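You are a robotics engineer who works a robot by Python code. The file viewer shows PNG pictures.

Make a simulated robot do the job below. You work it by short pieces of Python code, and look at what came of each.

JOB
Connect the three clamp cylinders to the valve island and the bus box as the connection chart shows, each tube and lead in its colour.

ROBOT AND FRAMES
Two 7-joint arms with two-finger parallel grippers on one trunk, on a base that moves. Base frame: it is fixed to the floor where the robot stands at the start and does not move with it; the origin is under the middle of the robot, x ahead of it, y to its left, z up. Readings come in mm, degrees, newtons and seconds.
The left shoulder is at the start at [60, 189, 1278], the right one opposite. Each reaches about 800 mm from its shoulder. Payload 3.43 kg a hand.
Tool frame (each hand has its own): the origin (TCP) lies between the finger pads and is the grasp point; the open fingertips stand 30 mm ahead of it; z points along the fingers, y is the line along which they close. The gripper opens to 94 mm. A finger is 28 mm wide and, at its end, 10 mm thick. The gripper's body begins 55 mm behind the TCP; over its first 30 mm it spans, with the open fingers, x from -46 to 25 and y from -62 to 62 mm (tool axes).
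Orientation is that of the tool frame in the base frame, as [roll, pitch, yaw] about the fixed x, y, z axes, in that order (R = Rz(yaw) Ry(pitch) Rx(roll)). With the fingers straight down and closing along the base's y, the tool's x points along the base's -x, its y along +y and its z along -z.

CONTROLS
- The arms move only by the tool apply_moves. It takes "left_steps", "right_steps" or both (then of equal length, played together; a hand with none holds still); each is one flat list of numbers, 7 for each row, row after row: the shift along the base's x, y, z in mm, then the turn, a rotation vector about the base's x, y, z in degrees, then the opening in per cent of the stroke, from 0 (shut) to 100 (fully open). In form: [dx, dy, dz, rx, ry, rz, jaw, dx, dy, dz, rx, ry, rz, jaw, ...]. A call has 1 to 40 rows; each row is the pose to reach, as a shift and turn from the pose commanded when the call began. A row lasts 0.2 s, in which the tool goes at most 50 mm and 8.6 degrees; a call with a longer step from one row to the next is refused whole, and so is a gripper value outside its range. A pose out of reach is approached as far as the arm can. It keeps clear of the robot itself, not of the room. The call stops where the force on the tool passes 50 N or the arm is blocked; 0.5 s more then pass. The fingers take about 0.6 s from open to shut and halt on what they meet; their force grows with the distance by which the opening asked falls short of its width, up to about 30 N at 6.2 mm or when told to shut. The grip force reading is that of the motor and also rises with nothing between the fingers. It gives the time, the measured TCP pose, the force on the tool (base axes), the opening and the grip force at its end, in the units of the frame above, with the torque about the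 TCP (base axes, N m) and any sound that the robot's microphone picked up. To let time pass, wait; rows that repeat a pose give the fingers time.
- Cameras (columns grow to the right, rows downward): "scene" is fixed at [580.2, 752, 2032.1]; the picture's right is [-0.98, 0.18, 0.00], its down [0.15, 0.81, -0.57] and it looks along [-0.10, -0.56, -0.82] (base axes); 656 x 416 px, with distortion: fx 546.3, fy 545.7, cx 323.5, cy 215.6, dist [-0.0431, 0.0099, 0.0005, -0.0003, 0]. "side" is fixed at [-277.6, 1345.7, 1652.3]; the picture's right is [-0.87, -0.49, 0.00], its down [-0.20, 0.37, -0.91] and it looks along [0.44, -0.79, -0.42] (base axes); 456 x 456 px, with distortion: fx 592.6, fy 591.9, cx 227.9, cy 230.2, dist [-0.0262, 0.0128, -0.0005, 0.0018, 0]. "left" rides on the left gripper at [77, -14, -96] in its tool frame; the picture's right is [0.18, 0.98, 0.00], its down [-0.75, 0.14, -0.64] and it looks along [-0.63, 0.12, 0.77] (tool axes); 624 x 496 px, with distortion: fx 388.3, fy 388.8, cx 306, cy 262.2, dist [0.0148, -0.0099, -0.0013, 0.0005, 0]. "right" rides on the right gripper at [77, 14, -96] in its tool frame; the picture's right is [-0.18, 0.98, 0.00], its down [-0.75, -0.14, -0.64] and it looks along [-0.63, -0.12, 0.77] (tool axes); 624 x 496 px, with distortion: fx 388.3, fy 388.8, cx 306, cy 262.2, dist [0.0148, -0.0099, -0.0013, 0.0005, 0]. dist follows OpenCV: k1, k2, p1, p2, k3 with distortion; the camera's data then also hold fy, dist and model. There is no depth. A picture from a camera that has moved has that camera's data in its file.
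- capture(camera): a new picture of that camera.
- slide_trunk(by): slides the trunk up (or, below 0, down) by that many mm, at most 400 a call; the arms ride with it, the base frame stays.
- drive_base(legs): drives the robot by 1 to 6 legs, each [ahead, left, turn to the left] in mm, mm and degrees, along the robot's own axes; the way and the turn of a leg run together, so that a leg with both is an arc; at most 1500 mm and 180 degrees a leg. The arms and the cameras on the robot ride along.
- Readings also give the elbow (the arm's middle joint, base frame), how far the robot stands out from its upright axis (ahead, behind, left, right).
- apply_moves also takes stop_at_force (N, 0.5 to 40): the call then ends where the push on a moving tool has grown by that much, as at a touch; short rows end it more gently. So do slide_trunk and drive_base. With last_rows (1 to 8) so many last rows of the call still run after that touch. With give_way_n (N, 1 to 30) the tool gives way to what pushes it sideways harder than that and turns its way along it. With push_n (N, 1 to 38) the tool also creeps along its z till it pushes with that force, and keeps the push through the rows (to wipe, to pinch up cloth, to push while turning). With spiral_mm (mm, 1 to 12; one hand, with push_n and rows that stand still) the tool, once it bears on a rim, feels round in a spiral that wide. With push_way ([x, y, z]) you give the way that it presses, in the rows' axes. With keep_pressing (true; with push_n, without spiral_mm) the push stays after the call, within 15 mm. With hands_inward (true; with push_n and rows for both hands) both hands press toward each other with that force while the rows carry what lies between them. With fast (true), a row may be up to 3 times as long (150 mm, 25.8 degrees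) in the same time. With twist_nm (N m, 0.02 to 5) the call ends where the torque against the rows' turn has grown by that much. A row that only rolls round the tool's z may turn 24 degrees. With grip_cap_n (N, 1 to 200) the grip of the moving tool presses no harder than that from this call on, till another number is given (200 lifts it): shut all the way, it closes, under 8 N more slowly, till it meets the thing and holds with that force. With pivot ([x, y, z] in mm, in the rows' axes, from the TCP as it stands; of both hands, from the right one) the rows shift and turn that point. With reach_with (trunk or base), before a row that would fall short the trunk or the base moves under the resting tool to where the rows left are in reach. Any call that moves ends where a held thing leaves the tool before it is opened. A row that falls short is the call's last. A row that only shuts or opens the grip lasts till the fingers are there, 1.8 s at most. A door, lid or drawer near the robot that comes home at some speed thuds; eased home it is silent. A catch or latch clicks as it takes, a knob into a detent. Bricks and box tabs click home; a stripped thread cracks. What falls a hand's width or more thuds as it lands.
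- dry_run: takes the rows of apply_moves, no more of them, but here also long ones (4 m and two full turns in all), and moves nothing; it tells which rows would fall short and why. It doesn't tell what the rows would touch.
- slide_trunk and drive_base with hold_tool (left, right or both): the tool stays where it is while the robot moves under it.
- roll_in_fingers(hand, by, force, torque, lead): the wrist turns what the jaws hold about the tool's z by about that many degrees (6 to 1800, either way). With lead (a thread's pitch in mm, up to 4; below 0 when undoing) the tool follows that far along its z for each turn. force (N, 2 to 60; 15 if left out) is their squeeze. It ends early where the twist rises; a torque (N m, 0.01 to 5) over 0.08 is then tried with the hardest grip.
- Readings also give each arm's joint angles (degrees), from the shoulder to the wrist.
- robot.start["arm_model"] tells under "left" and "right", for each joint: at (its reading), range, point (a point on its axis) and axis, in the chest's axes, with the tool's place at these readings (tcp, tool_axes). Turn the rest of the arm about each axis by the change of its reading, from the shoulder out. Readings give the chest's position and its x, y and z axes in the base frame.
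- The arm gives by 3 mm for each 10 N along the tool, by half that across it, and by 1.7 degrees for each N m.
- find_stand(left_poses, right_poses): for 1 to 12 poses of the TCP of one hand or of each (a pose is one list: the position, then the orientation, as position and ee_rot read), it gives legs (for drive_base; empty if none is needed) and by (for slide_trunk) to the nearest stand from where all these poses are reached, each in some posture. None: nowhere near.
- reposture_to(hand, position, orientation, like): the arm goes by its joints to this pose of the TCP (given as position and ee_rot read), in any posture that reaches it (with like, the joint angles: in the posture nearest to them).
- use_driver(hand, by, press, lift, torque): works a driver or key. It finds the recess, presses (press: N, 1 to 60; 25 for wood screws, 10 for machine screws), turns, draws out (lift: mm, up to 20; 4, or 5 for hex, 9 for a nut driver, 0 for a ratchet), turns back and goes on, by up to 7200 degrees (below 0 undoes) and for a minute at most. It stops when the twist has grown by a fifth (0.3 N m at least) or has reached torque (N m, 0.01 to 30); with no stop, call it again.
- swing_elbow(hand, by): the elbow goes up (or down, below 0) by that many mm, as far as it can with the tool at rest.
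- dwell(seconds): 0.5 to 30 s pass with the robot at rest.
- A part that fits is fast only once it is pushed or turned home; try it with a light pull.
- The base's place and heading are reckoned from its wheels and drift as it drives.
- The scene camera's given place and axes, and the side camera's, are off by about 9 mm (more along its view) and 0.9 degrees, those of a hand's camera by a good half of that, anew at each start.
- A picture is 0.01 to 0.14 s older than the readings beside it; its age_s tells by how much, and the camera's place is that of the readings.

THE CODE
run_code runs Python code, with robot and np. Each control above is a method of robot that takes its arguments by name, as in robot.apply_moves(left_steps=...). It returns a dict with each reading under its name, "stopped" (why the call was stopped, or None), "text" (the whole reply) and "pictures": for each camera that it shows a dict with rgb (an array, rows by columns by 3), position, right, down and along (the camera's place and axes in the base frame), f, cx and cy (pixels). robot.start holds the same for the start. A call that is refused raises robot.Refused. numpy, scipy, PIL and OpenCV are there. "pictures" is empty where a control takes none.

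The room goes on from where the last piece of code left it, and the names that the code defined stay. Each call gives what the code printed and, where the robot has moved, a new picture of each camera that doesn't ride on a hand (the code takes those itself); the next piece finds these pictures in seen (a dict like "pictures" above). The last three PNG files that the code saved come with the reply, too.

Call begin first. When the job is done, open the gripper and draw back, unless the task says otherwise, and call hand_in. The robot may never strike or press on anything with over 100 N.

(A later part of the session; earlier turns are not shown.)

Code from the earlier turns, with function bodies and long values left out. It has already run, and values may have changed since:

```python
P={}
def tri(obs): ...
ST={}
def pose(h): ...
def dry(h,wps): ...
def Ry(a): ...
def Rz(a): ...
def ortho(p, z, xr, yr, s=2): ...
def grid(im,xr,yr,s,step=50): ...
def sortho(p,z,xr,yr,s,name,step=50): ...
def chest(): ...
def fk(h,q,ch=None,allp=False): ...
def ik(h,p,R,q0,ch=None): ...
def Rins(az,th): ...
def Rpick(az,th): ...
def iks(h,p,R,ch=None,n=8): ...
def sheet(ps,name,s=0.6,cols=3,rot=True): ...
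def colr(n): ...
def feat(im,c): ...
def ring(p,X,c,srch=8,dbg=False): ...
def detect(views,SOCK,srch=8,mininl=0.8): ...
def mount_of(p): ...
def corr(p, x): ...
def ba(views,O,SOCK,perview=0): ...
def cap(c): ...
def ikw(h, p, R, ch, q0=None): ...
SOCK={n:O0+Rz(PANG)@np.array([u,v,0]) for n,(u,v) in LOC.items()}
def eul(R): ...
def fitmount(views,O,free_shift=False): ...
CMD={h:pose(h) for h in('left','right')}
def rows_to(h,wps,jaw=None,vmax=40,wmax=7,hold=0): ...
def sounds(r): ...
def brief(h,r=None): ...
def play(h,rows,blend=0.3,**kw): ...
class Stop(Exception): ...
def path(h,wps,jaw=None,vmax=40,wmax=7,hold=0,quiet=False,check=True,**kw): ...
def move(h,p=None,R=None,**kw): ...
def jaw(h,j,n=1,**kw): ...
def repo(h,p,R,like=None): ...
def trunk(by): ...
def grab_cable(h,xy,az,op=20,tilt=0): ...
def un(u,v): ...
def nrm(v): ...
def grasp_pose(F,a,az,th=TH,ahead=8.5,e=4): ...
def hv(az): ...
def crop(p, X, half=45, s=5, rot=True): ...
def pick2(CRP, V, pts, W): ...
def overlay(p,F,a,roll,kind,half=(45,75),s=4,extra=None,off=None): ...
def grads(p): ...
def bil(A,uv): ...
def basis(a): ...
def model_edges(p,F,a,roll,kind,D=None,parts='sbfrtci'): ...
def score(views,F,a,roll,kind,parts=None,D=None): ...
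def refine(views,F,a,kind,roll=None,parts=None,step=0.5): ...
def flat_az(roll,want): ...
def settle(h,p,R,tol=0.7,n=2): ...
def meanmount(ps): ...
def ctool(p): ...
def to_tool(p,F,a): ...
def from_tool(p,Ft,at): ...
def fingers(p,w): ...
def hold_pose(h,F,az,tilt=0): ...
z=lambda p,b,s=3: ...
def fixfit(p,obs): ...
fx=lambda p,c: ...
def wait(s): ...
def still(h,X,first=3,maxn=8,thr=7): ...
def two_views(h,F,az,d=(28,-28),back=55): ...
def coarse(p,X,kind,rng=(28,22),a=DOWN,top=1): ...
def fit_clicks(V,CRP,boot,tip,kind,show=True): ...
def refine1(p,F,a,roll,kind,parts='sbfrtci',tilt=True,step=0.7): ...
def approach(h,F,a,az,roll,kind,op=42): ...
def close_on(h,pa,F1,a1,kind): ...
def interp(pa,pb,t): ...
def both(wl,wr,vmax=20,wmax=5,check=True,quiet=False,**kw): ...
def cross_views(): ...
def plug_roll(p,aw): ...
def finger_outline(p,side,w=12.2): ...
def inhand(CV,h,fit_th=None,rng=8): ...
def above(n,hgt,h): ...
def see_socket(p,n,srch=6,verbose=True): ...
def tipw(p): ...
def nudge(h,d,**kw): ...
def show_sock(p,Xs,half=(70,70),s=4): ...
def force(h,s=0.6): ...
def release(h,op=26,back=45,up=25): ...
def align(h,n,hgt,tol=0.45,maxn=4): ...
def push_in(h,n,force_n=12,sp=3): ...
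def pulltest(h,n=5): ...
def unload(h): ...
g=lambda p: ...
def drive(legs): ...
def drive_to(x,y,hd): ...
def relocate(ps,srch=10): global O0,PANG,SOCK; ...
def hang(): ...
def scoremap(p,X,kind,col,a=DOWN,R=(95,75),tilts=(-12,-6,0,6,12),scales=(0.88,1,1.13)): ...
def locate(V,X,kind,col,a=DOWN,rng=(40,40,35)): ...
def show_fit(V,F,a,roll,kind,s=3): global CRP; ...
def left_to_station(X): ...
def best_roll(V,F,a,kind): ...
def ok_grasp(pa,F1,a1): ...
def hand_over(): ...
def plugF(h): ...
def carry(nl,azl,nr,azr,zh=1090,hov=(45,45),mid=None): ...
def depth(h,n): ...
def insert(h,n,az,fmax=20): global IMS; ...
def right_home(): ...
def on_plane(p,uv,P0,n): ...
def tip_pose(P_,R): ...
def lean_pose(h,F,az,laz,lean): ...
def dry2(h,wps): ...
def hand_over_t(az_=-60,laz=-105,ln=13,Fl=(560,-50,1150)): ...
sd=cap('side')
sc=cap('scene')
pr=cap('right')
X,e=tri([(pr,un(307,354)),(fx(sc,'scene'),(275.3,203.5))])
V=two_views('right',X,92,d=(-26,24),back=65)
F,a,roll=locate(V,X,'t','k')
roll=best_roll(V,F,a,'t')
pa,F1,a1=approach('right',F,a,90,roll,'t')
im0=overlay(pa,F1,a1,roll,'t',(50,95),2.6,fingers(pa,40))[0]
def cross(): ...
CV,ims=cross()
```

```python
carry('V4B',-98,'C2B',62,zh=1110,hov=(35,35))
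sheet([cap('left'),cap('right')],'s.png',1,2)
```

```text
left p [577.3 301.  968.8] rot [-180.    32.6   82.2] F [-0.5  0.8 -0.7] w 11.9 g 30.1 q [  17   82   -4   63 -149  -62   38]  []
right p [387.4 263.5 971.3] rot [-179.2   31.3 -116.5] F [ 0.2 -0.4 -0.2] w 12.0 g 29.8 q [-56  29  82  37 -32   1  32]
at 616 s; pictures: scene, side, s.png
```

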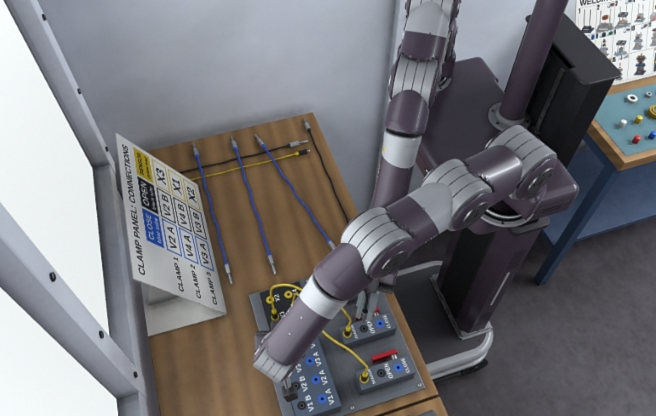

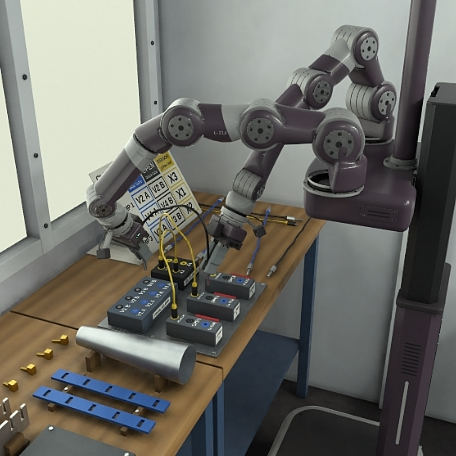

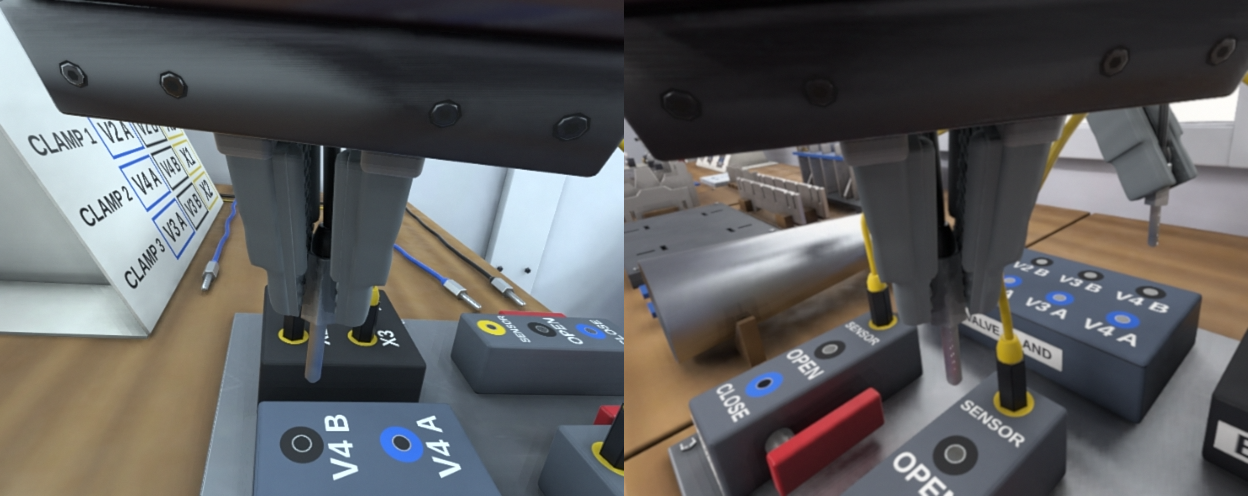

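```python
ims=insert('left','V4B',-98)
sheet(IMS+ims,'s.png',1,3,False)
```

```text
rings [('V4A', [-0.6, 0.6]), ('V4B', [-0.7, 0.5]), ('C3S', [0.0, 1.7])] shift [-0.7  0.2 -0.3]
 off [-0.4  1.   6.3] off [ 0.5  0.1 -1.1]
 rings [('V4A', [-0.8, 0.2]), ('V4B', [-0.8, 0.2]), ('C3B', [-0.6, 0.5]), ('C3S', [-0.8, 0.5])] shift [-0.8  0.2 -0. ]
 off [0.5 0.1 3.9] off [ 0.1 -0.6  0.3] off [-0.1 -0.7  0.4]
left p [577.4 299.9 914.6] rot [-179.7   32.8   82.1] F [ 1.  -0.5 -1.3] w 11.9 g 29.8 q [  17   92   -5   52 -149  -63   38] STOP stopped in row 2 (left hand): it sank and bears again, or is held from two sides; the commanded pose is now the measured one []
['left_mean force: [0.47, 0.99, 3.52]', 'the left tool went since the first touch: [0.3, 0.3, -8.5]']
tip-socket [  0.2   0.9 -19.4]
left p [578.3 298.8 904.8] rot [-179.6   33.1   82.1] F [-3.6 -1.8 15.9] w 11.9 g 30.2 q [  17   96   -6   47 -150  -65   40]  ['heard: snap']
unloaded [-0.7 -1.8  3.5]
tip-socket [  0.2   0.6 -29.5]
pull test True 0.1 []
left p [579.  298.2 905.6] rot [-179.8   32.8   82.2] F [ 0.5 -0.3  0.3] w 25.0 g 0.0 q [  17   94   -5   50 -149  -63   39]  []
left p [583.  343.8 930.7] rot [-179.7   32.9   82.1] F [ 0.3 -0.1  0. ] w 25.0 g 0.1 q [  21   98   -9   41 -153  -73   41]  []
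at 639 s; pictures: scene, side, s.png
```

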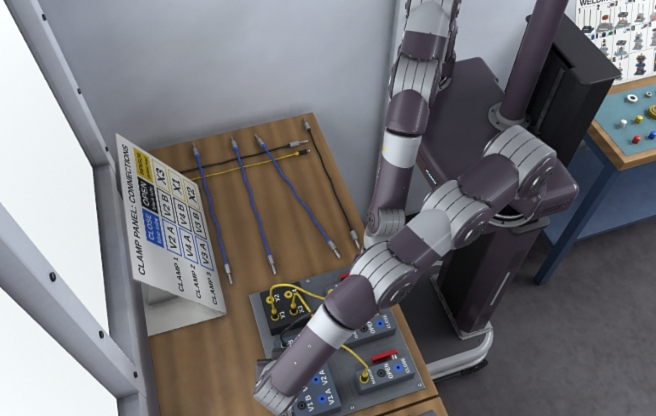

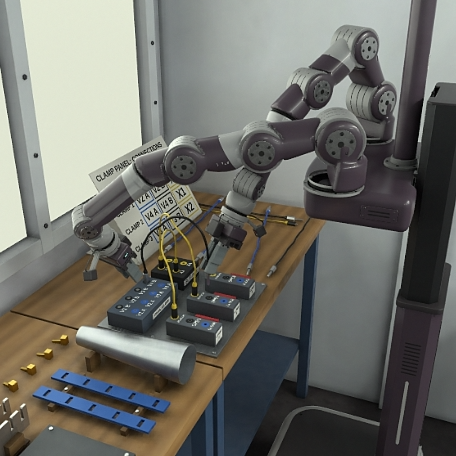

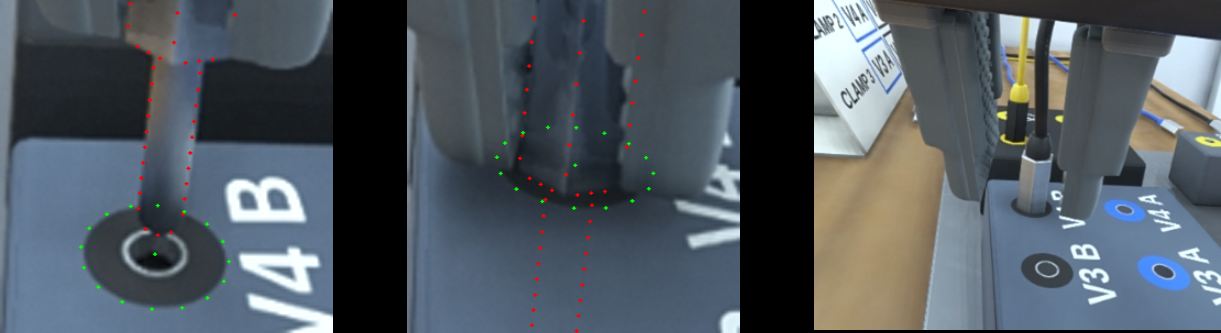

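```python
move('left',CMD['left'][0]+[-10,45,90],Rins(-85,32),vmax=15)
ims=insert('right','C2B',70)
sheet(IMS+ims,'s.png',1,3,False)
```

```text
left p [ 574.3  388.1 1019.9] rot [179.8  32.2  94.7] F [-0.2 -0.2  0.6] w 25.0 g 0.0 q [  27   77   -5   61 -149  -67   44]  []
 rings [('V3A', [-3.3, 0.0]), ('V4A', [-3.6, 0.4]), ('C1A', [-1.4, -0.2]), ('C1B', [-1.8, -0.4]), ('C2A', [-1.6, 0.9]), ('C2B', [-2.0, 0.7])] shift [-1.5  1.7 -1.1]
 off [ 1.8 -1.1  8.2] off [-0.3 -0.1 -0. ]
 rings [('V3A', [-0.1, 2.4]), ('V3B', [-0.2, 2.3]), ('V4A', [-0.3, 2.3]), ('C1A', [-0.2, 2.4]), ('C1B', [-0.2, 2.4]), ('C2A', [-0.4, 2.5]), ('C2B', [-0.4, 2.4])] shift [-0.4  2.4  0. ]
 off [-0.3 -0.1  4.9] off [ 0.3 -0.2  0.2]
right p [387.4 262.4 906.2] rot [-180.    31.3 -108.8] F [-1.   0.2 -0.8] w 11.9 g 29.9 q [-54  47  67  42 -37  -9  27] STOP stopped in row 2 (right hand): it sank and bears again, or is held from two sides; the commanded pose is now the measured one ['heard: snap']
['right_mean force: [-0.95, -0.97, 5.46]', 'the right tool went since the first touch: [0.4, -0.5, -18.0]']
tip-socket [ -0.7  -0.6 -29. ]
pull test True 0.0 []
right p [388.5 263.  906.8] rot [-179.7   31.3 -108.7] F [0.1 1.2 0.6] w 24.7 g 0.0 q [-54  48  67  41 -36  -9  27]  []
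right p [372.3 219.7 931. ] rot [-179.7   31.3 -108.7] F [ 0.3 -0.7  0.6] w 24.7 g 0.1 q [-52  31  82  46 -31 -11  20]  []
at 654 s; pictures: scene, side, s.png
```

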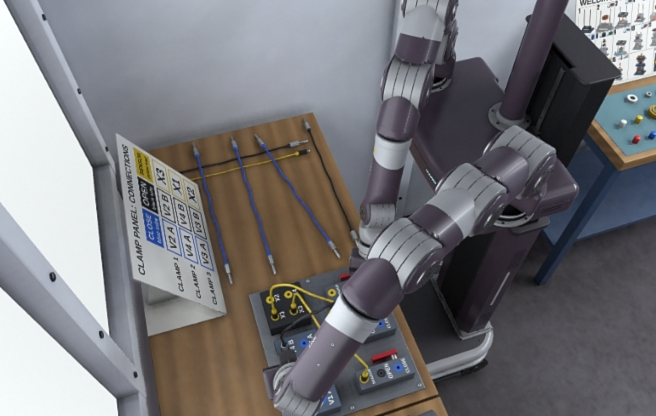

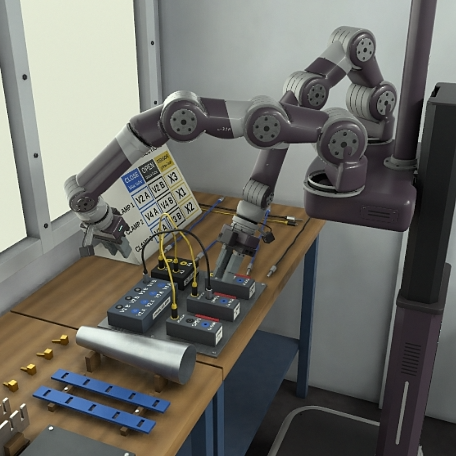

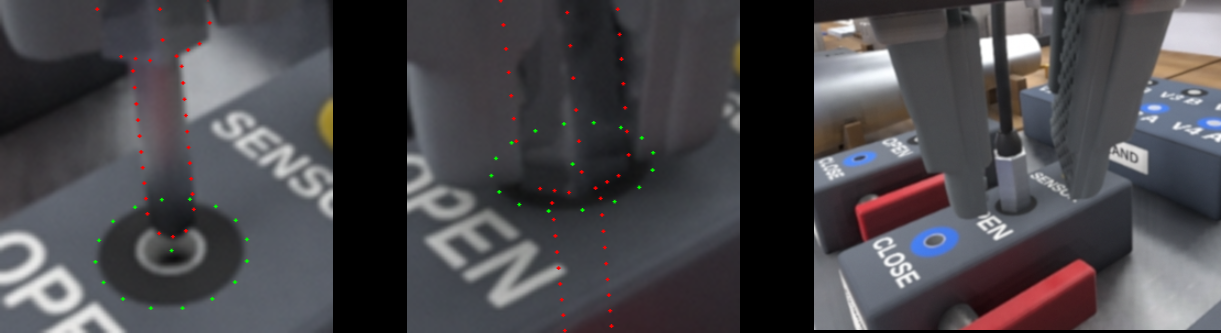

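```python
move('right',CMD['right'][0]+[-10,-80,50],vmax=15,quiet=True)
move('left',[520,400,1150],Rins(-60,32),vmax=25)
right_home()
print('chart top right',tri([(fx(P['scene'],'scene'),(116.5,133.3)),(fx(P['side'],'side'),(162.5,136))]),'top left',tri([(fx(P['scene'],'scene'),(133.3,278.5)),(fx(P['side'],'side'),(89,172))]))
move('right',[610,-180,980],Rins(7,0),jaw=100)
pa=cap('right'); sortho(pa,823,(620,790),(-400,40),2,'o.png')
print(ST['chest position'])
print(dry('right',[([650,-180,930],Rins(97,0)),([715,-180,900],Rins(97,0)),([715,-180,848],Rins(97,0))]))
```

```text
left p [ 521.5  398.1 1150. ] rot [179.6  32.  119.7] F [ 0.1 -0.9 -1. ] w 25.0 g 0.0 q [  33   48    1   92 -139  -53   50]  []
right p [ 519.9 -169.  1019.8] rot [179.9  -0.2 -83.2] F [-0.6 -0.4  0.1] w 24.7 g 0.0 q [  6  39  28 100  -1  14 -95]  []
chart top right (array([ 891. , -244.3, 1082.7]), [4.5, 4.5]) top left (array([ 845.1,  175.8, 1093. ]), [3.2, 3.2])
right p [ 609.6 -180.1  978.1] rot [ 179.8   -0.2 -172.9] F [ 0.3 -0.3  0.3] w 94.1 g 0.1 q [ 7 58 20 76  0 26 -8]  []
[81.0, 3.4, 1327.5]
right hand would fall short: row 7 (row 7: joint 6 at its end (1 is at the shoulder); short by 50.0 mm and 0.0 degrees; the last pose is in reach with the trunk moved by -100.0 mm; with reach_with the robot looks for a place from which the rows are in reach)
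at 665 s; pictures: scene, side, o.png
```

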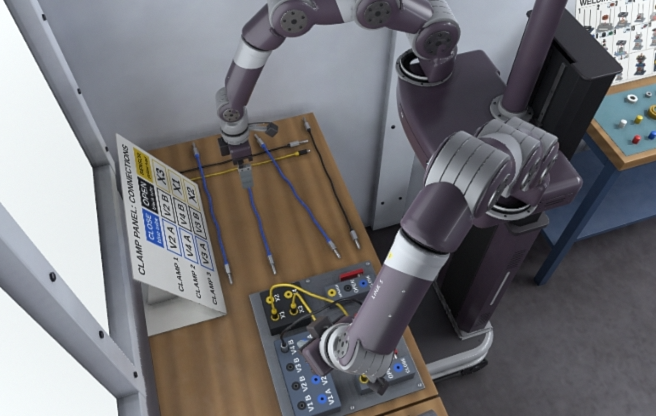

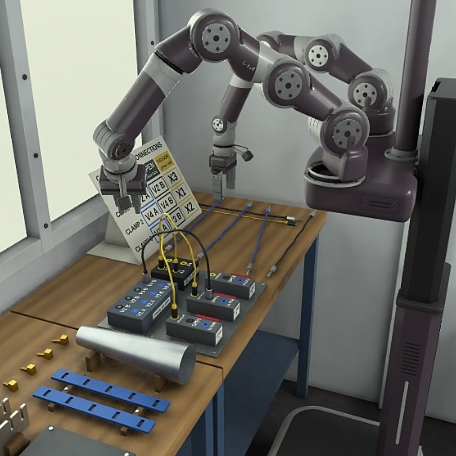

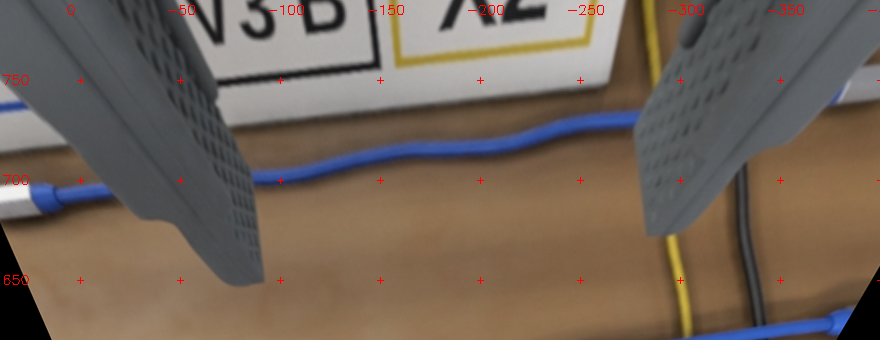

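```python
move('left',[420,400,1240],Rins(-45,35),vmax=25)
move('right',[610,-180,1060],Rins(97,0),jaw=18,quiet=True)
trunk(1225-ST['chest position'][2])
pa,pb=grab_cable('right',[715,-178],95,op=17)
move('right',pose('right')[0]+[-10,0,40],vmax=10)
pc=cap('right')
sheet([pa,pb,pc],'s2.png',0.6,3)
def hang_t():
    p=CMD['right'][0]
    if ST['right_gripper_width']<2: raise Stop('nothing held')
    move('right',[min(p[0],600),p[1],1040],vmax=12,quiet=True)
    if ST['chest position'][2]<1290: trunk(1300-ST['chest position'][2])
    move('right',*tip_pose([530,-200,1135],Rins(97,-28)),vmax=10,wmax=3)
hang_t()
X=np.array([518,-118,940.])
left_to_station(X)
V=two_views('left',X,-77,d=(26,-26),back=65)
F,a,roll=locate(V,X,'t','b',a=nrm([0,.15,-1])); roll=best_roll(V,F,a,'t'); print(roll)
sheet(show_fit(V,F,a,roll,'t',3),'s.png',1,2,False)
```

```text
left p [ 418.9  399.3 1242.3] rot [179.8  35.1 135.1] F [-0.3  0.   0.4] w 25.0 g 0.1 q [  46   27   -5  120 -134  -53   50]  []
chest [80.0, 2.2, 1226.5] None
right p [ 716.1 -179.9  850.2] rot [179.9  -0.2 -84.8] F [-0.4  0.7  0.6] w 16.2 g 0.2 q [  7  90   0  38   0  52 -95] STOP stopped in row 8 (right hand): the force on the tool changed by as much as was asked; the commanded pose now lies on the row's line, as far along as t []
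right p [ 713.5 -178.   850.7] rot [179.8  -0.2 -84.8] F [ 0.2 -0.1  0.2] w 5.0 g 29.7 q [  7  90   0  38   0  52 -95]  []
right p [ 700.5 -175.3  891. ] rot [179.9  -0.2 -85.3] F [-0.2  0.4 -0.9] w 5.0 g 29.8 q [  6  76   5  51   0  48 -94]  []
chest [81.6, 3.6, 1297.3] None
right p [ 527.4 -185.9 1163.4] rot [-179.7  -27.8  -82.9] F [ 0.  -0.5  0.3] w 5.0 g 30.1 q [ -7  19  21 106 -41  45 -52]  []
left p [ 475.8  -37.3 1078.6] rot [179.9  32.2 130.3] F [ 0.1  0.  -0.4] w 94.0 g 0.1 q [-34  24  32 108 -40 -18  20]  []
still after 0 5.1; still after 0 6.9; coarse 0.91 [ 524. -114.  941.] F [ 523.6 -113.5  942.2] a [  -1.1    0.  -100. ] roll 28.1 score 0.54
30
at 705 s; pictures: scene, side, s2.png, s.png
```

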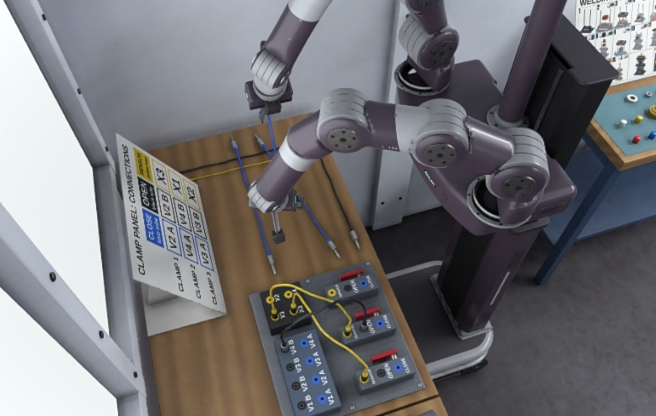

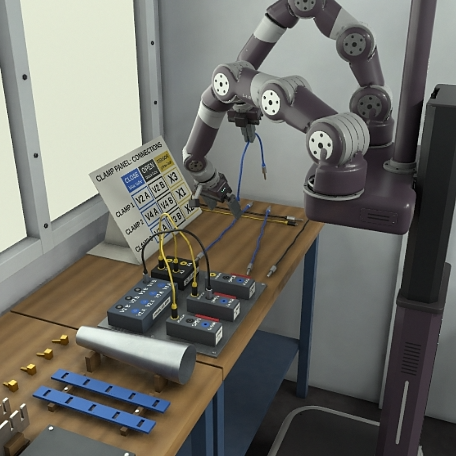

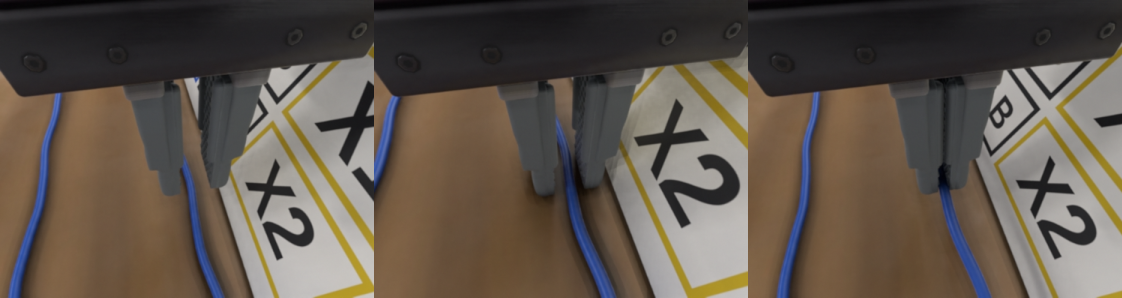

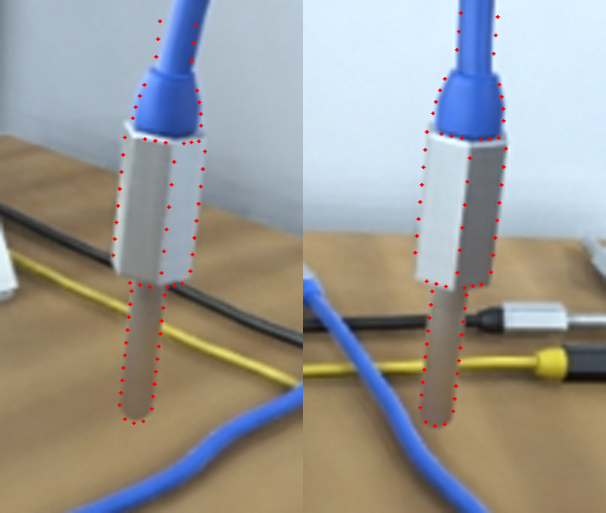

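```python
def left_take(F,a,roll,kind,want=-75):
    az=flat_az(roll,want); print('az',az)
    pa,F1,a1=approach('left',F,a,az,roll,kind)
    im0=overlay(pa,F1,a1,roll,kind,(50,95),2.6,fingers(pa,40))[0]
    sheet([im0],'s.png',1,1,False); ok_grasp(pa,F1,a1); close_on('left',pa,F1,a1,kind); return im0
def hand_over_t(az_=-60,laz=-105,ln=13,Fl=(560,-50,1160)):
    if not 11<ST['left_gripper_width']<14.5: raise Stop('width')
    both([hold_pose('left',[535,-80,1000],az_,8)],[tip_pose([530,-200,1125],Rins(97,0))],vmax=10,wmax=3,quiet=True)
    both([lean_pose('left',Fl,az_,laz,ln)],[tip_pose([525,-185,1115],Rins(97,0))],vmax=10,wmax=3)
    wait(2); jaw('right',45)
    move('right',[510,-300,1180],vmax=15,quiet=True)
    repo('right',[490,-285,1030],Rins(65,32),[30,45,20,100,-110,-40,30])
    wait(4); return plugF('left')+hv(laz)*104+[0,0,-272]
im0=left_take(F,a,roll,'t')
X=hand_over_t()
V=two_views('right',X,90,d=(-26,24),back=65)
F,a,roll=locate(V,X,'t','b'); roll=best_roll(V,F,a,'t'); print(roll,X)
sheet([im0]+show_fit(V,F,a,roll,'t',3),'s.png',1,3,False)
```

```text
az -90
left p [523.5 -99.3 979.2] rot [-179.4   32.1   90.2] F [-0.6  0.   0.2] w 39.5 g 0.1 q [ -31   64    8   83 -108  -31   49]  
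still after 5 6.0; in tool [ 7.9 -0.  38.8] [53.3  0.1 84.6] score 0.57 clear 4.2
left p [ 523.4 -100.4  980. ] rot [-179.3   32.1   90.2] F [-0.2 -0.1  0.2] w 12.2 g 30.0 q [ -32   64    8   83 -108  -31   49]  []
left p [ 548.6  -47.5 1197. ] rot [170.3  22.8 115.2] F [ 0.2 -0.7 -0.8] w 12.2 g 29.3 q [ -34   37  -11  109 -164  -21  130]  []
right p [ 523.4 -186.  1144.9] rot [-180.     0.2  -83. ] F [-0.9  0.3  0.2] w 5.0 g 30.3 q [  8  20  17 108   0  35 -98]  
right p [ 523.3 -186.1 1145.1] rot [179.9   0.3 -83. ] F [-0.5  0.3  0.3] w 42.1 g 0.1 q [  8  20  17 108   0  35 -99]  []
right p [ 489.  -285.1 1029. ] rot [-180.    31.9 -115.3] F [-0.5  0.1 -1.6] w 42.1 g 0.1 q [  43   42   18  109 -116  -35   19]  []
still after 6 4.4; still after 0 2.3; coarse 0.92 [ 526.4 -156.9  889.6] F [ 526.5 -156.7  889.2] a [  -0.9   -1.5 -100. ] roll 36.8 score 0.53
40 [ 532.4 -150.9  887.6]
at 776 s; pictures: scene, side, s.png
```

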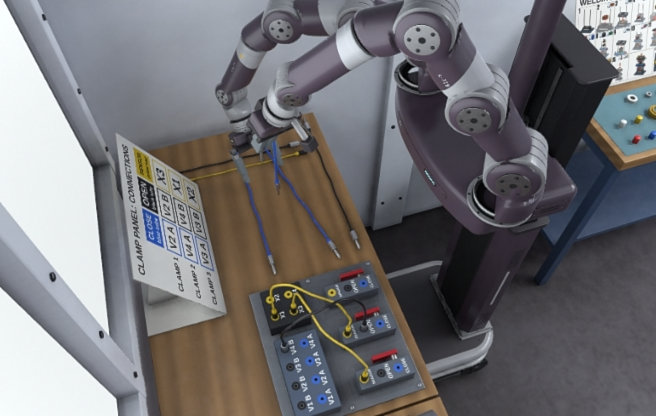

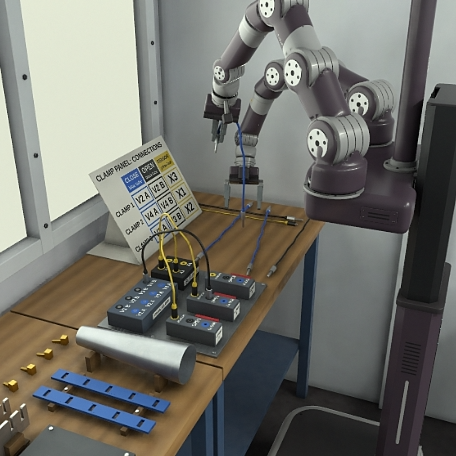

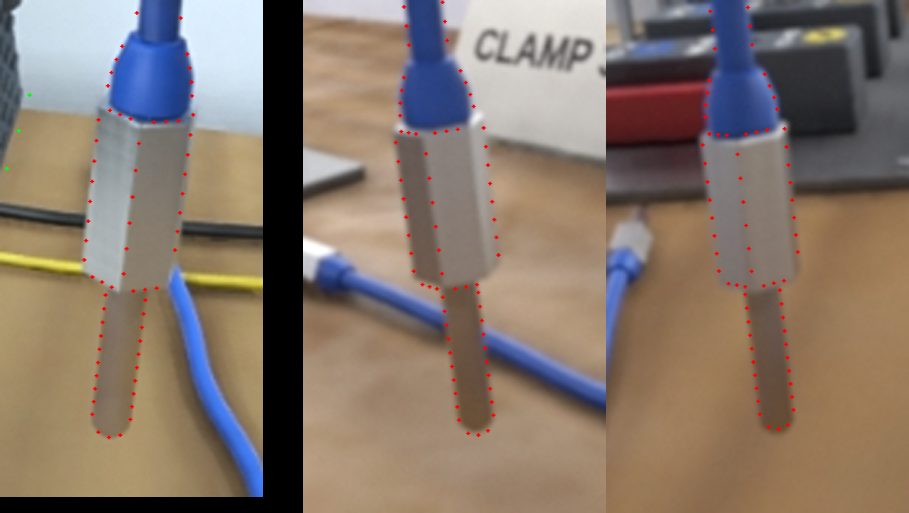

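```python
def right_take(F,a,roll,kind,want=88):
    az=flat_az(roll,want); print('az',az)
    pa,F1,a1=approach('right',F,a,az,roll,kind)
    im0=overlay(pa,F1,a1,roll,kind,(50,95),2.6,fingers(pa,40))[0]
    sheet([im0],'s.png',1,1,False); ok_grasp(pa,F1,a1); close_on('right',pa,F1,a1,kind); return im0
def carry(nl,azl,nr,azr,zh=1110,hov=(30,30),offl=(0,0),offr=(0,0),via=None):
    Fl,Fr=plugF('left'),plugF('right'); ol,or_=np.r_[offl,0],np.r_[offr,0]; L1,R1=SOCK[nl]+ol,SOCK[nr]+or_; L1[2]=R1[2]=zh
    wl=[hold_pose('left',[Fl[0],Fl[1],zh],-45)];wr=[hold_pose('right',[Fr[0],Fr[1],zh],45)]
    if via: wl.append(hold_pose('left',*via[0])); wr.append(hold_pose('right',*via[1]))
    wl.append(hold_pose('left',L1,azl)); wr.append(hold_pose('right',R1,azr))
    both(wl,wr,vmax=20,wmax=5,quiet=True)
    both([hold_pose('left',above(nl,hov[0],'left')+ol,azl)],[hold_pose('right',above(nr,hov[1],'right')+or_,azr)],vmax=10)
im0=right_take(F,a,roll,'t')
CV,ims=cross()
sheet([im0]+ims,'s2.png',0.8,5,False)
carry('V4A',-95,'C2A',62,zh=1120,hov=(16,30),offl=(-3,32))
sheet([cap('left'),cap('right')],'s.png',1,2)
```

```text
az 100
right p [ 528.5 -168.2  925.6] rot [179.2  31.2 -80.6] F [0.  0.  0.5] w 39.3 g 0.1 q [  20   64   18   86 -130  -38   20]  
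still after 0 3.4; in tool [ 9.7 -0.4 38.3] [53.   0.2 84.8] score 0.52 clear 4.8
right p [ 529.  -168.2  925.4] rot [179.2  31.4 -80.6] F [-0.6  0.5 -0.1] w 11.8 g 29.7 q [  20   64   17   86 -130  -38   20]  []
left p [ 529.8   -9.6 1038.2] rot [-179.9   32.2  135.2] F [0.8 0.2 0.3] w 12.1 g 29.9 q [-28  34  32  97 -44 -18  22]  []
right p [ 530.3 -153.1 1037.3] rot [ 179.8   32.  -135. ] F [ 0.5  0.1 -0.7] w 11.8 g 30.6 q [ 17  27  38 108 -65 -29  11]  
left x [ 1.   0.4  0.7  0.1 -0.1 -0. ] score 0.44 F [ 7.6  0.7 40.1] th 32.6 ay -0.001 clear 5.1
right x [0.2 0.1 0.3 0.3 0.1 0.1] score 0.46 F [ 9.6  0.3 38.7] th 32.9 ay 0.004 clear 4.9
left p [529.2 329.2 951.5] rot [-179.8   32.8   84.9] F [ 0.5  0.2 -0.1] w 12.1 g 29.5 q [  23   76    1   72 -148  -56   31]  []
right p [345.1 257.7 965.3] rot [ 179.9   32.2 -117.8] F [-0.5  0.3 -0.3] w 11.8 g 30.1 q [-62  20  97  29 -62   4  67]
at 803 s; pictures: scene, side, s2.png, s.png
```

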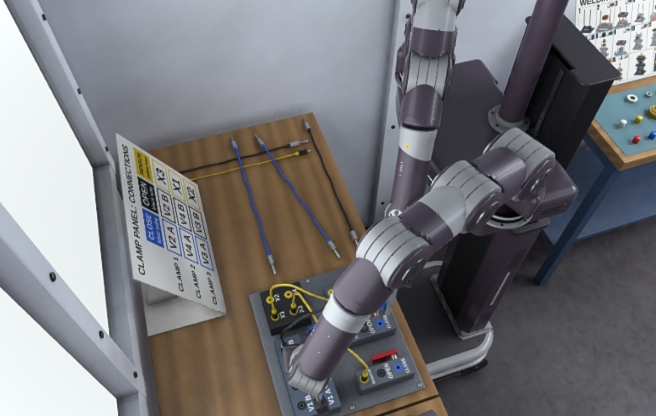

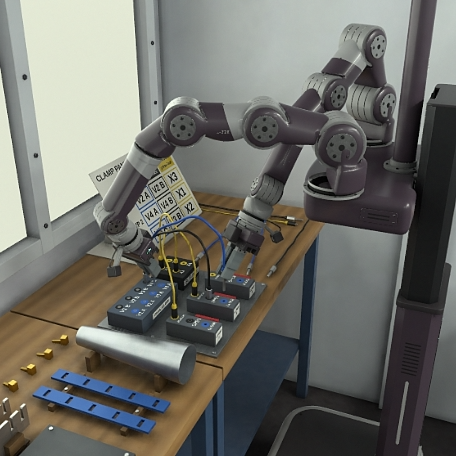

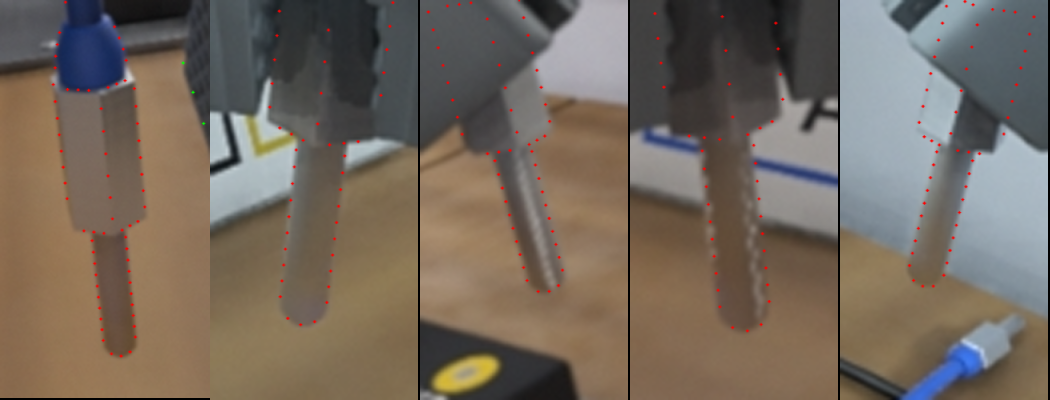

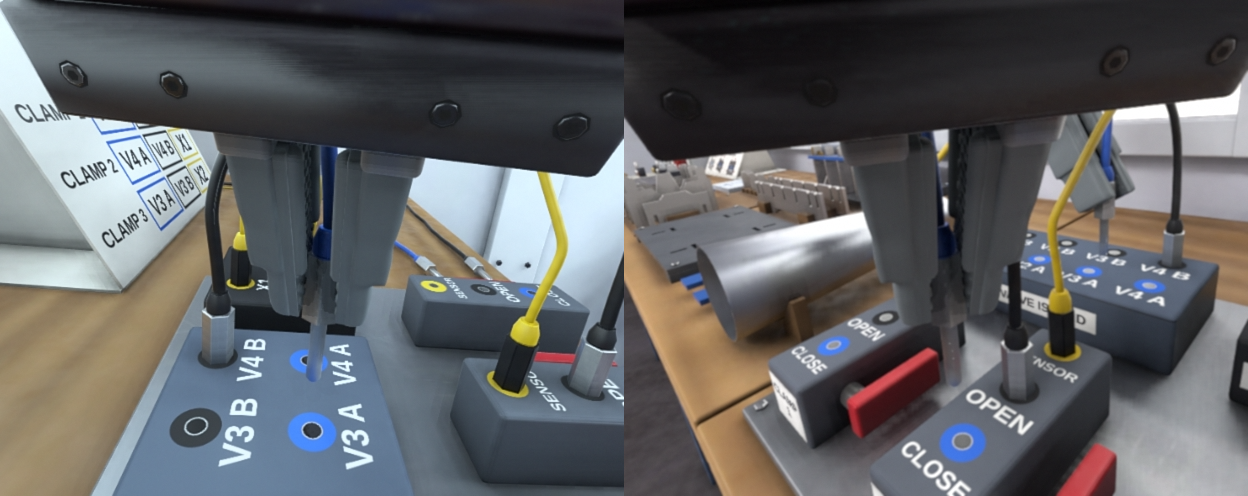

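```python
ims=insert('left','V4A',-95)
move('left',CMD['left'][0]+[-5,45,90],Rins(-85,32),vmax=15)
ims+=insert('right','C2A',72)
sheet(ims,'s.png',1,3,False)
```

```text
rings [('V4A', [-0.6, 0.9]), ('C3A', [0.8, 1.9]), ('C3B', [0.4, 2.0]), ('C3S', [-0.0, 2.0])] shift [-0.6  0.  -0.8]
 off [-0.4  0.   5.5] off [0.3 0.2 0.8]
 rings [('V4A', [-0.3, 0.9]), ('C3A', [-0.3, 1.2]), ('C3B', [-0.3, 1.3]), ('C3S', [-0.4, 1.1])] shift [-0.3  1.   0.1]
 off [0.3 0.2 5.8] off [ 0.1 -0.9 -0.5] off [0.  0.9 0.1]
left p [533.1 295.5 914.3] rot [-179.7   33.5   85.2] F [-1.8 -2.7  3. ] w 12.1 g 30.1 q [  19   81    2   69 -144  -53   30] STOP stopped in row 2 (left hand): it sank and bears again, or is held from two sides; the commanded pose is now the measured one []
['left_mean force: [0.49, -1.29, 4.09]', 'the left tool went since the first touch: [0.4, 0.2, -8.5]']
tip-socket [  0.1  -0.6 -20.3]
left p [533.6 296.3 906.4] rot [-179.8   33.9   84.9] F [-2.  -2.6 19. ] w 12.1 g 30.1 q [  20   83    2   66 -144  -54   30]  ['heard: snap']
unloaded [ 0.1 -4.7  3.8]
tip-socket [  0.   -1.  -30.3]
pull test True 0.1 []
left p [533.1 296.4 906.4] rot [-180.    33.5   85. ] F [-0.4  0.   1.1] w 24.8 g 0.1 q [  19   82    2   68 -144  -53   30]  []
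left p [536.  339.9 931.3] rot [-180.    33.5   85. ] F [-0.3 -0.8  0.5] w 24.8 g 0.0 q [  24   82    0   64 -149  -59   32]  []
left p [ 533.   386.1 1021.6] rot [179.8  32.1  95. ] F [ 0.   0.1 -0.3] w 24.8 g 0.0 q [  29   68    0   74 -148  -60   38]  []
 rings [('V3A', [-1.7, 0.8]), ('C1A', [-0.5, 1.0]), ('C2A', [-1.0, 1.8])] shift [-0.9  2.  -0.3]
 off [-0.6 -1.   6.4] off [-0.  -0.8  0.1]
 rings [('C1A', [-0.8, 0.8]), ('C2A', [-1.3, 0.8])] shift [-1.2  1.  -0.2]
 off [-0.  -0.8  5.1] off [-0.2 -0.9  1.3] off [ 1.5  0.4 -0.8]
right p [348.1 255.1 906.7] rot [ 179.9   33.1 -108. ] F [-0.5  1.2 -0.9] w 11.8 g 29.8 q [-58  37  96  15 -69  -4  63] STOP stopped in row 2 (right hand): it sank and bears again, or is held from two sides; the commanded pose is now the measured one ['heard: snap']
['right_mean force: [-0.96, -1.84, 5.35]', 'the right tool went since the first touch: [-0.3, -0.8, -12.5]']
tip-socket [ -1.6   0.5 -29. ]
pull test True 0.0 []
right p [348.2 254.5 906.8] rot [ 179.8   33.  -108. ] F [-0.8 -0.3  0.1] w 24.8 g 0.1 q [-58  38  94  17 -60  -5  53]  []
right p [333.6 213.3 930.2] rot [ 179.9   33.2 -107.7] F [ 0.2 -0.6  0.4] w 24.8 g 0.0 q [-57  24  97  38 -21 -13  14]  []
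at 841 s; pictures: scene, side, s.png
```

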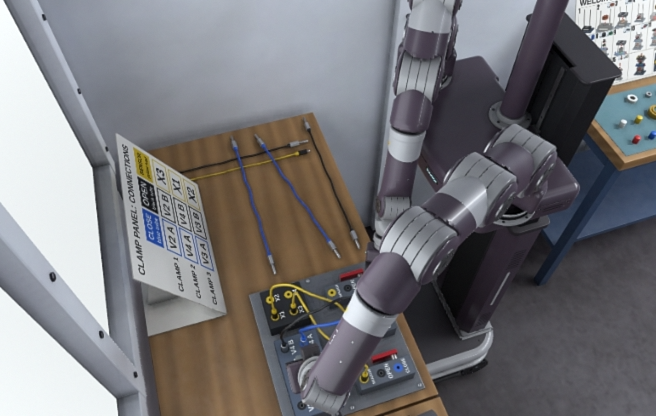

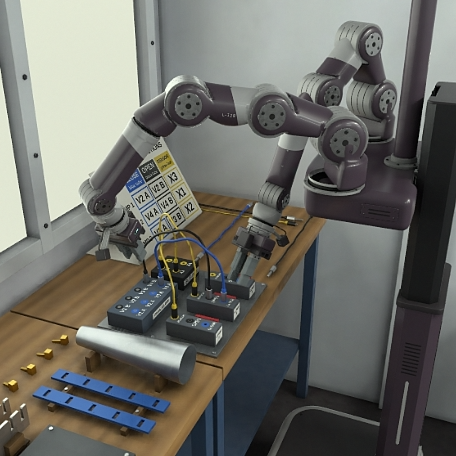

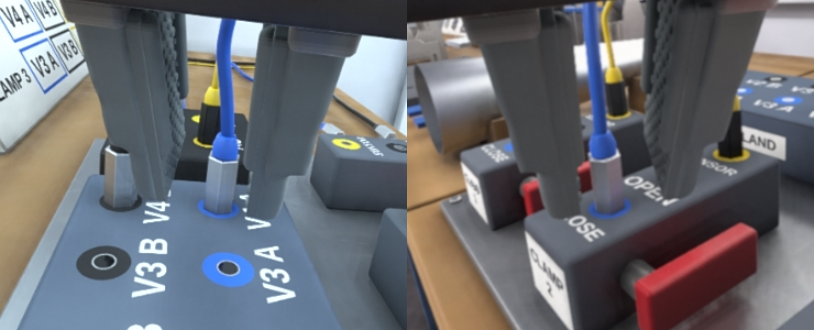

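```python
def clear_hands():
    move('right',CMD['right'][0]+[0,-80,50],vmax=15,quiet=True)
    move('left',[500,410,1160],Rins(-60,32),vmax=25,quiet=True)
    move('left',[400,410,1190],Rins(-40,35),vmax=25)
    right_home()
clear_hands()
move('right',[390,-200,1020],Rins(7,0),jaw=100)
pa=cap('right'); sortho(pa,823,(330,700),(-470,60),2,'o.png')
```

```text
left p [ 399.6  409.5 1190.9] rot [179.8  35.  139.8] F [ 0.  -0.3  0. ] w 24.8 g 0.0 q [  49   22   15  114 -128  -46   41]  []
right p [ 519.5 -170.  1020. ] rot [179.9   0.  -82.9] F [ 0.7  0.  -0.9] w 24.8 g 0.0 q [  6  37  31  97   0  14 -96]  []
right p [ 390.3 -200.3 1020.4] rot [-179.8    0.  -173.3] F [-0.6  0.6  0. ] w 94.0 g 0.0 q [ 12  14  57 110   9  -1 -21]  []
at 855 s; pictures: scene, side, o.png
```

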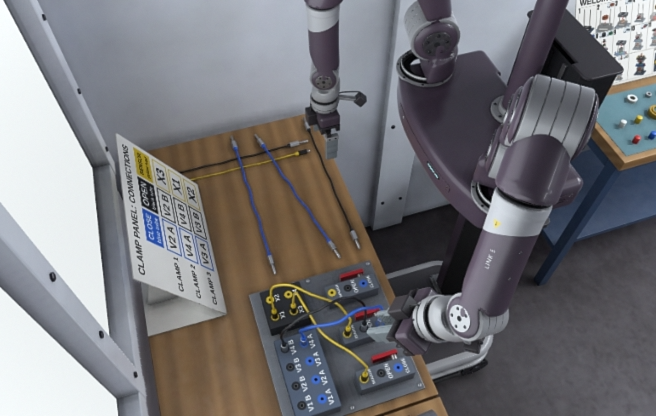

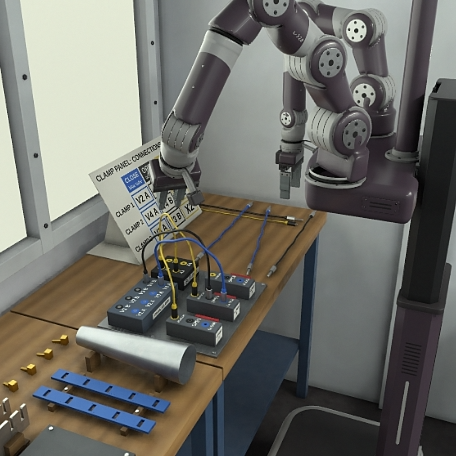

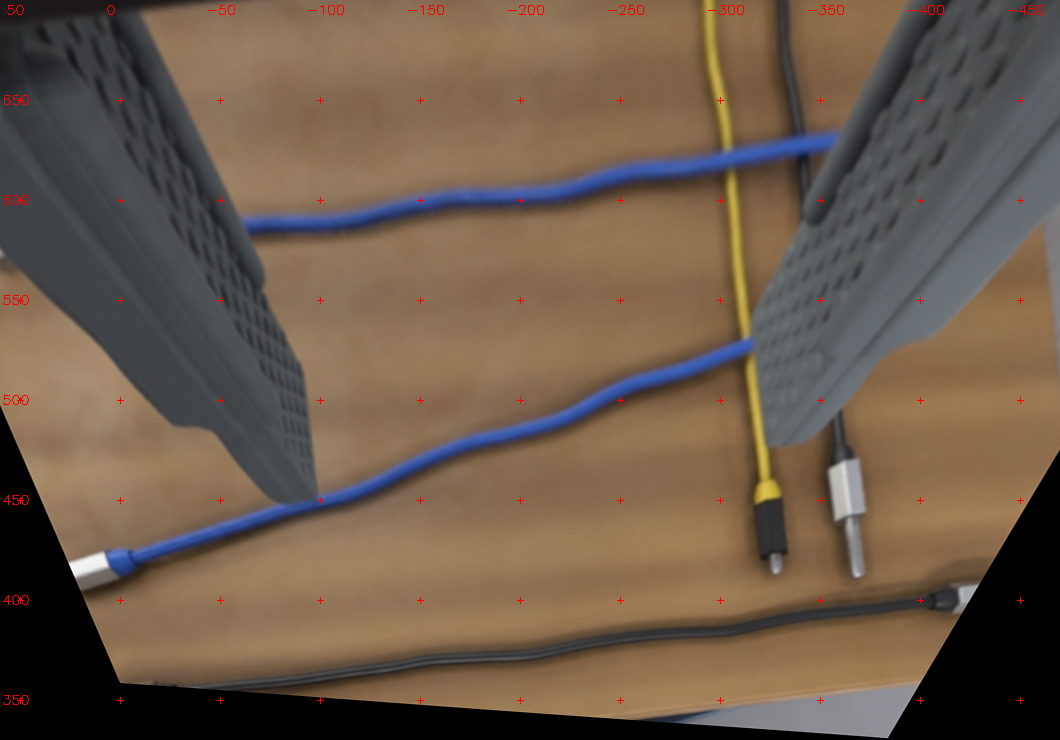

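```python
pa,pb=grab_cable('right',[375.5,-215],98)
move('right',pose('right')[0]+[15,0,40],vmax=10)
pc=cap('right')
move('right',[470,-205,1000],vmax=10,quiet=True)
hang_t()
def first_look(kind,col,X=(520,-116,940.)):
    global V,F,a,roll
    X=np.array(X); left_to_station(X)
    V=two_views('left',X,-77,d=(26,-26),back=65)
    F,a,roll=locate(V,X,kind,col,a=nrm([0,.1,-1])); roll=best_roll(V,F,a,kind); print(roll)
    return show_fit(V,F,a,roll,kind,3)
ims=first_look('t','k')
sheet(ims,'s.png',1,2,False)
```

```text
right p [ 376.6 -214.6  850.9] rot [179.6   0.2 -82. ] F [ 0.8 -0.1  0.4] w 19.4 g 0.0 q [ 16  34  96  51 -37   0 -70] STOP stopped in row 9 (right hand): the force on the tool changed by as much as was asked; the commanded pose now lies on the row's line, as far along as t []
right p [ 376.7 -214.7  850.9] rot [179.5   0.2 -82. ] F [1.1 0.8 1.6] w 5.1 g 30.1 q [ 17  34  96  51 -37   0 -70]  []
right p [ 389.9 -214.   890.7] rot [179.5   0.2 -82. ] F [-1.   0.2 -0.6] w 5.1 g 29.5 q [ 16  27  87  66 -37   0 -70]  []
right p [ 528.8 -186.7 1161.2] rot [179.8 -27.6 -82.9] F [-0.3  0.2 -0.6] w 5.1 g 30.2 q [ -7  44 -19 128 -45  40 -45]  []
left p [ 476.6  -35.1 1079.4] rot [-179.8   31.9  130.1] F [ 0.2 -0.8 -0.1] w 93.6 g 0.1 q [-34  24  40 101 -39 -19  18]  []
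still after 3 6.0; still after 0 4.8; coarse 0.79 [ 519. -113.  943.] F [ 518.8 -115.7  941. ] a [ -0.5  18.9 -98.2] roll 50.5 score 0.59
50
at 899 s; pictures: scene, side, s.png
```

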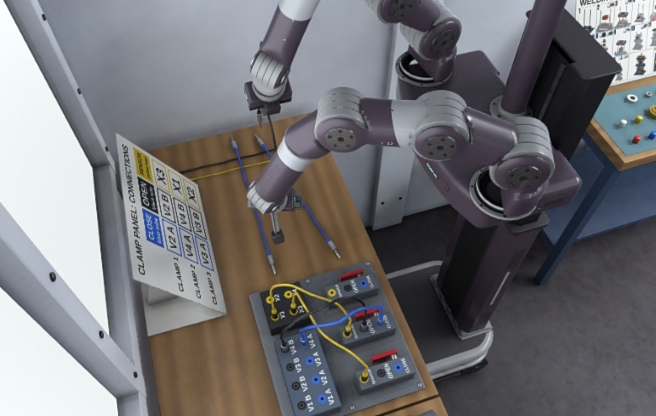

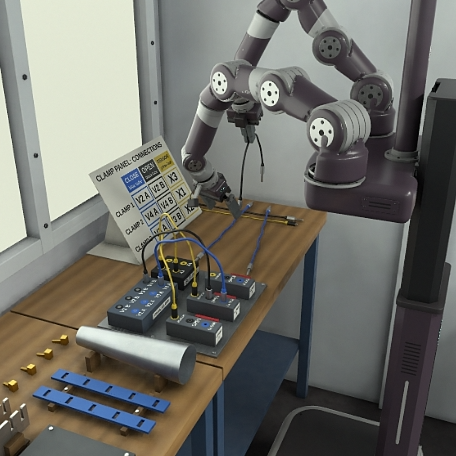

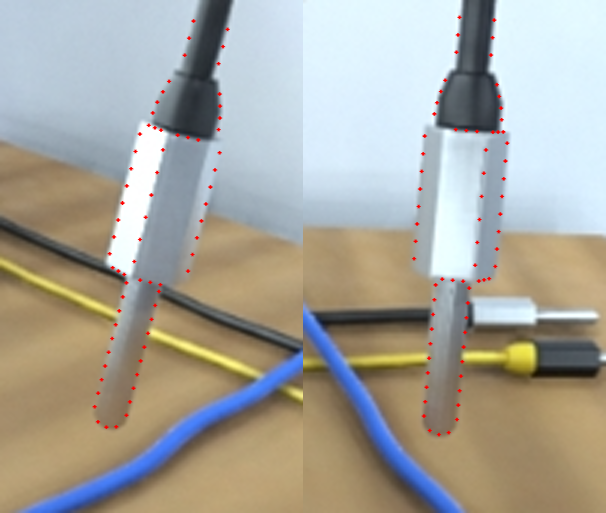

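```python
im0=left_take(F,a,roll,'t')
X=hand_over_t()
def second_look(X,kind,col,az=90):
    global V,F,a,roll
    V=two_views('right',X,az,d=(-26,24),back=65)
    F,a,roll=locate(V,X,kind,col); roll=best_roll(V,F,a,kind); print(roll,X)
    return show_fit(V,F,a,roll,kind,3)
sheet([im0]+second_look(X,'t','k'),'s.png',0.8,3,False)
```

```text
az -70
left p [ 514.3 -111.7  979.7] rot [176.4  21.5 108.6] F [-0.6 -0.2  0.3] w 38.9 g 0.0 q [-40  66   5  89 -96 -10  60]  
still after 2 3.3; in tool [ 9.2 -0.4 38. ] [52.8 -0.2 84.9] score 0.59 clear 4.3
left p [ 514.4 -112.2  979.8] rot [175.9  21.7 108.5] F [-0.6  0.2  0.4] w 11.8 g 29.5 q [-41  65   6  88 -93 -10  58]  []
left p [ 550.8  -46.5 1198.6] rot [170.2  22.4 115.4] F [-0.4 -1.3 -1.8] w 11.8 g 29.9 q [ -34   41  -12  110 -163  -18  130]  []
right p [ 525.1 -184.4 1145.9] rot [-180.     0.1  -83. ] F [0.1 0.7 0.8] w 5.1 g 30.0 q [  8  42 -17 127   0  28 -98]  
right p [ 526.1 -185.7 1144.3] rot [179.9   0.2 -82.9] F [-1.  -0.4  0.4] w 42.0 g 0.1 q [  8  42 -17 127   0  28 -98]  []
right p [ 490.8 -285.  1028.5] rot [ 179.8   32.  -115.1] F [-0.7  0.8 -1.8] w 42.0 g 0.0 q [  43   46   19  106 -114  -34   16]  []
still after 2 5.4; still after 0 4.9; coarse 0.91 [ 526.8 -156.1  885.1] F [ 527.3 -155.6  884.4] a [   0.7   -0.2 -100. ] roll 17.2 score 0.51
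16 [ 532.8 -150.1  888.1]
at 952 s; pictures: scene, side, s.png
```

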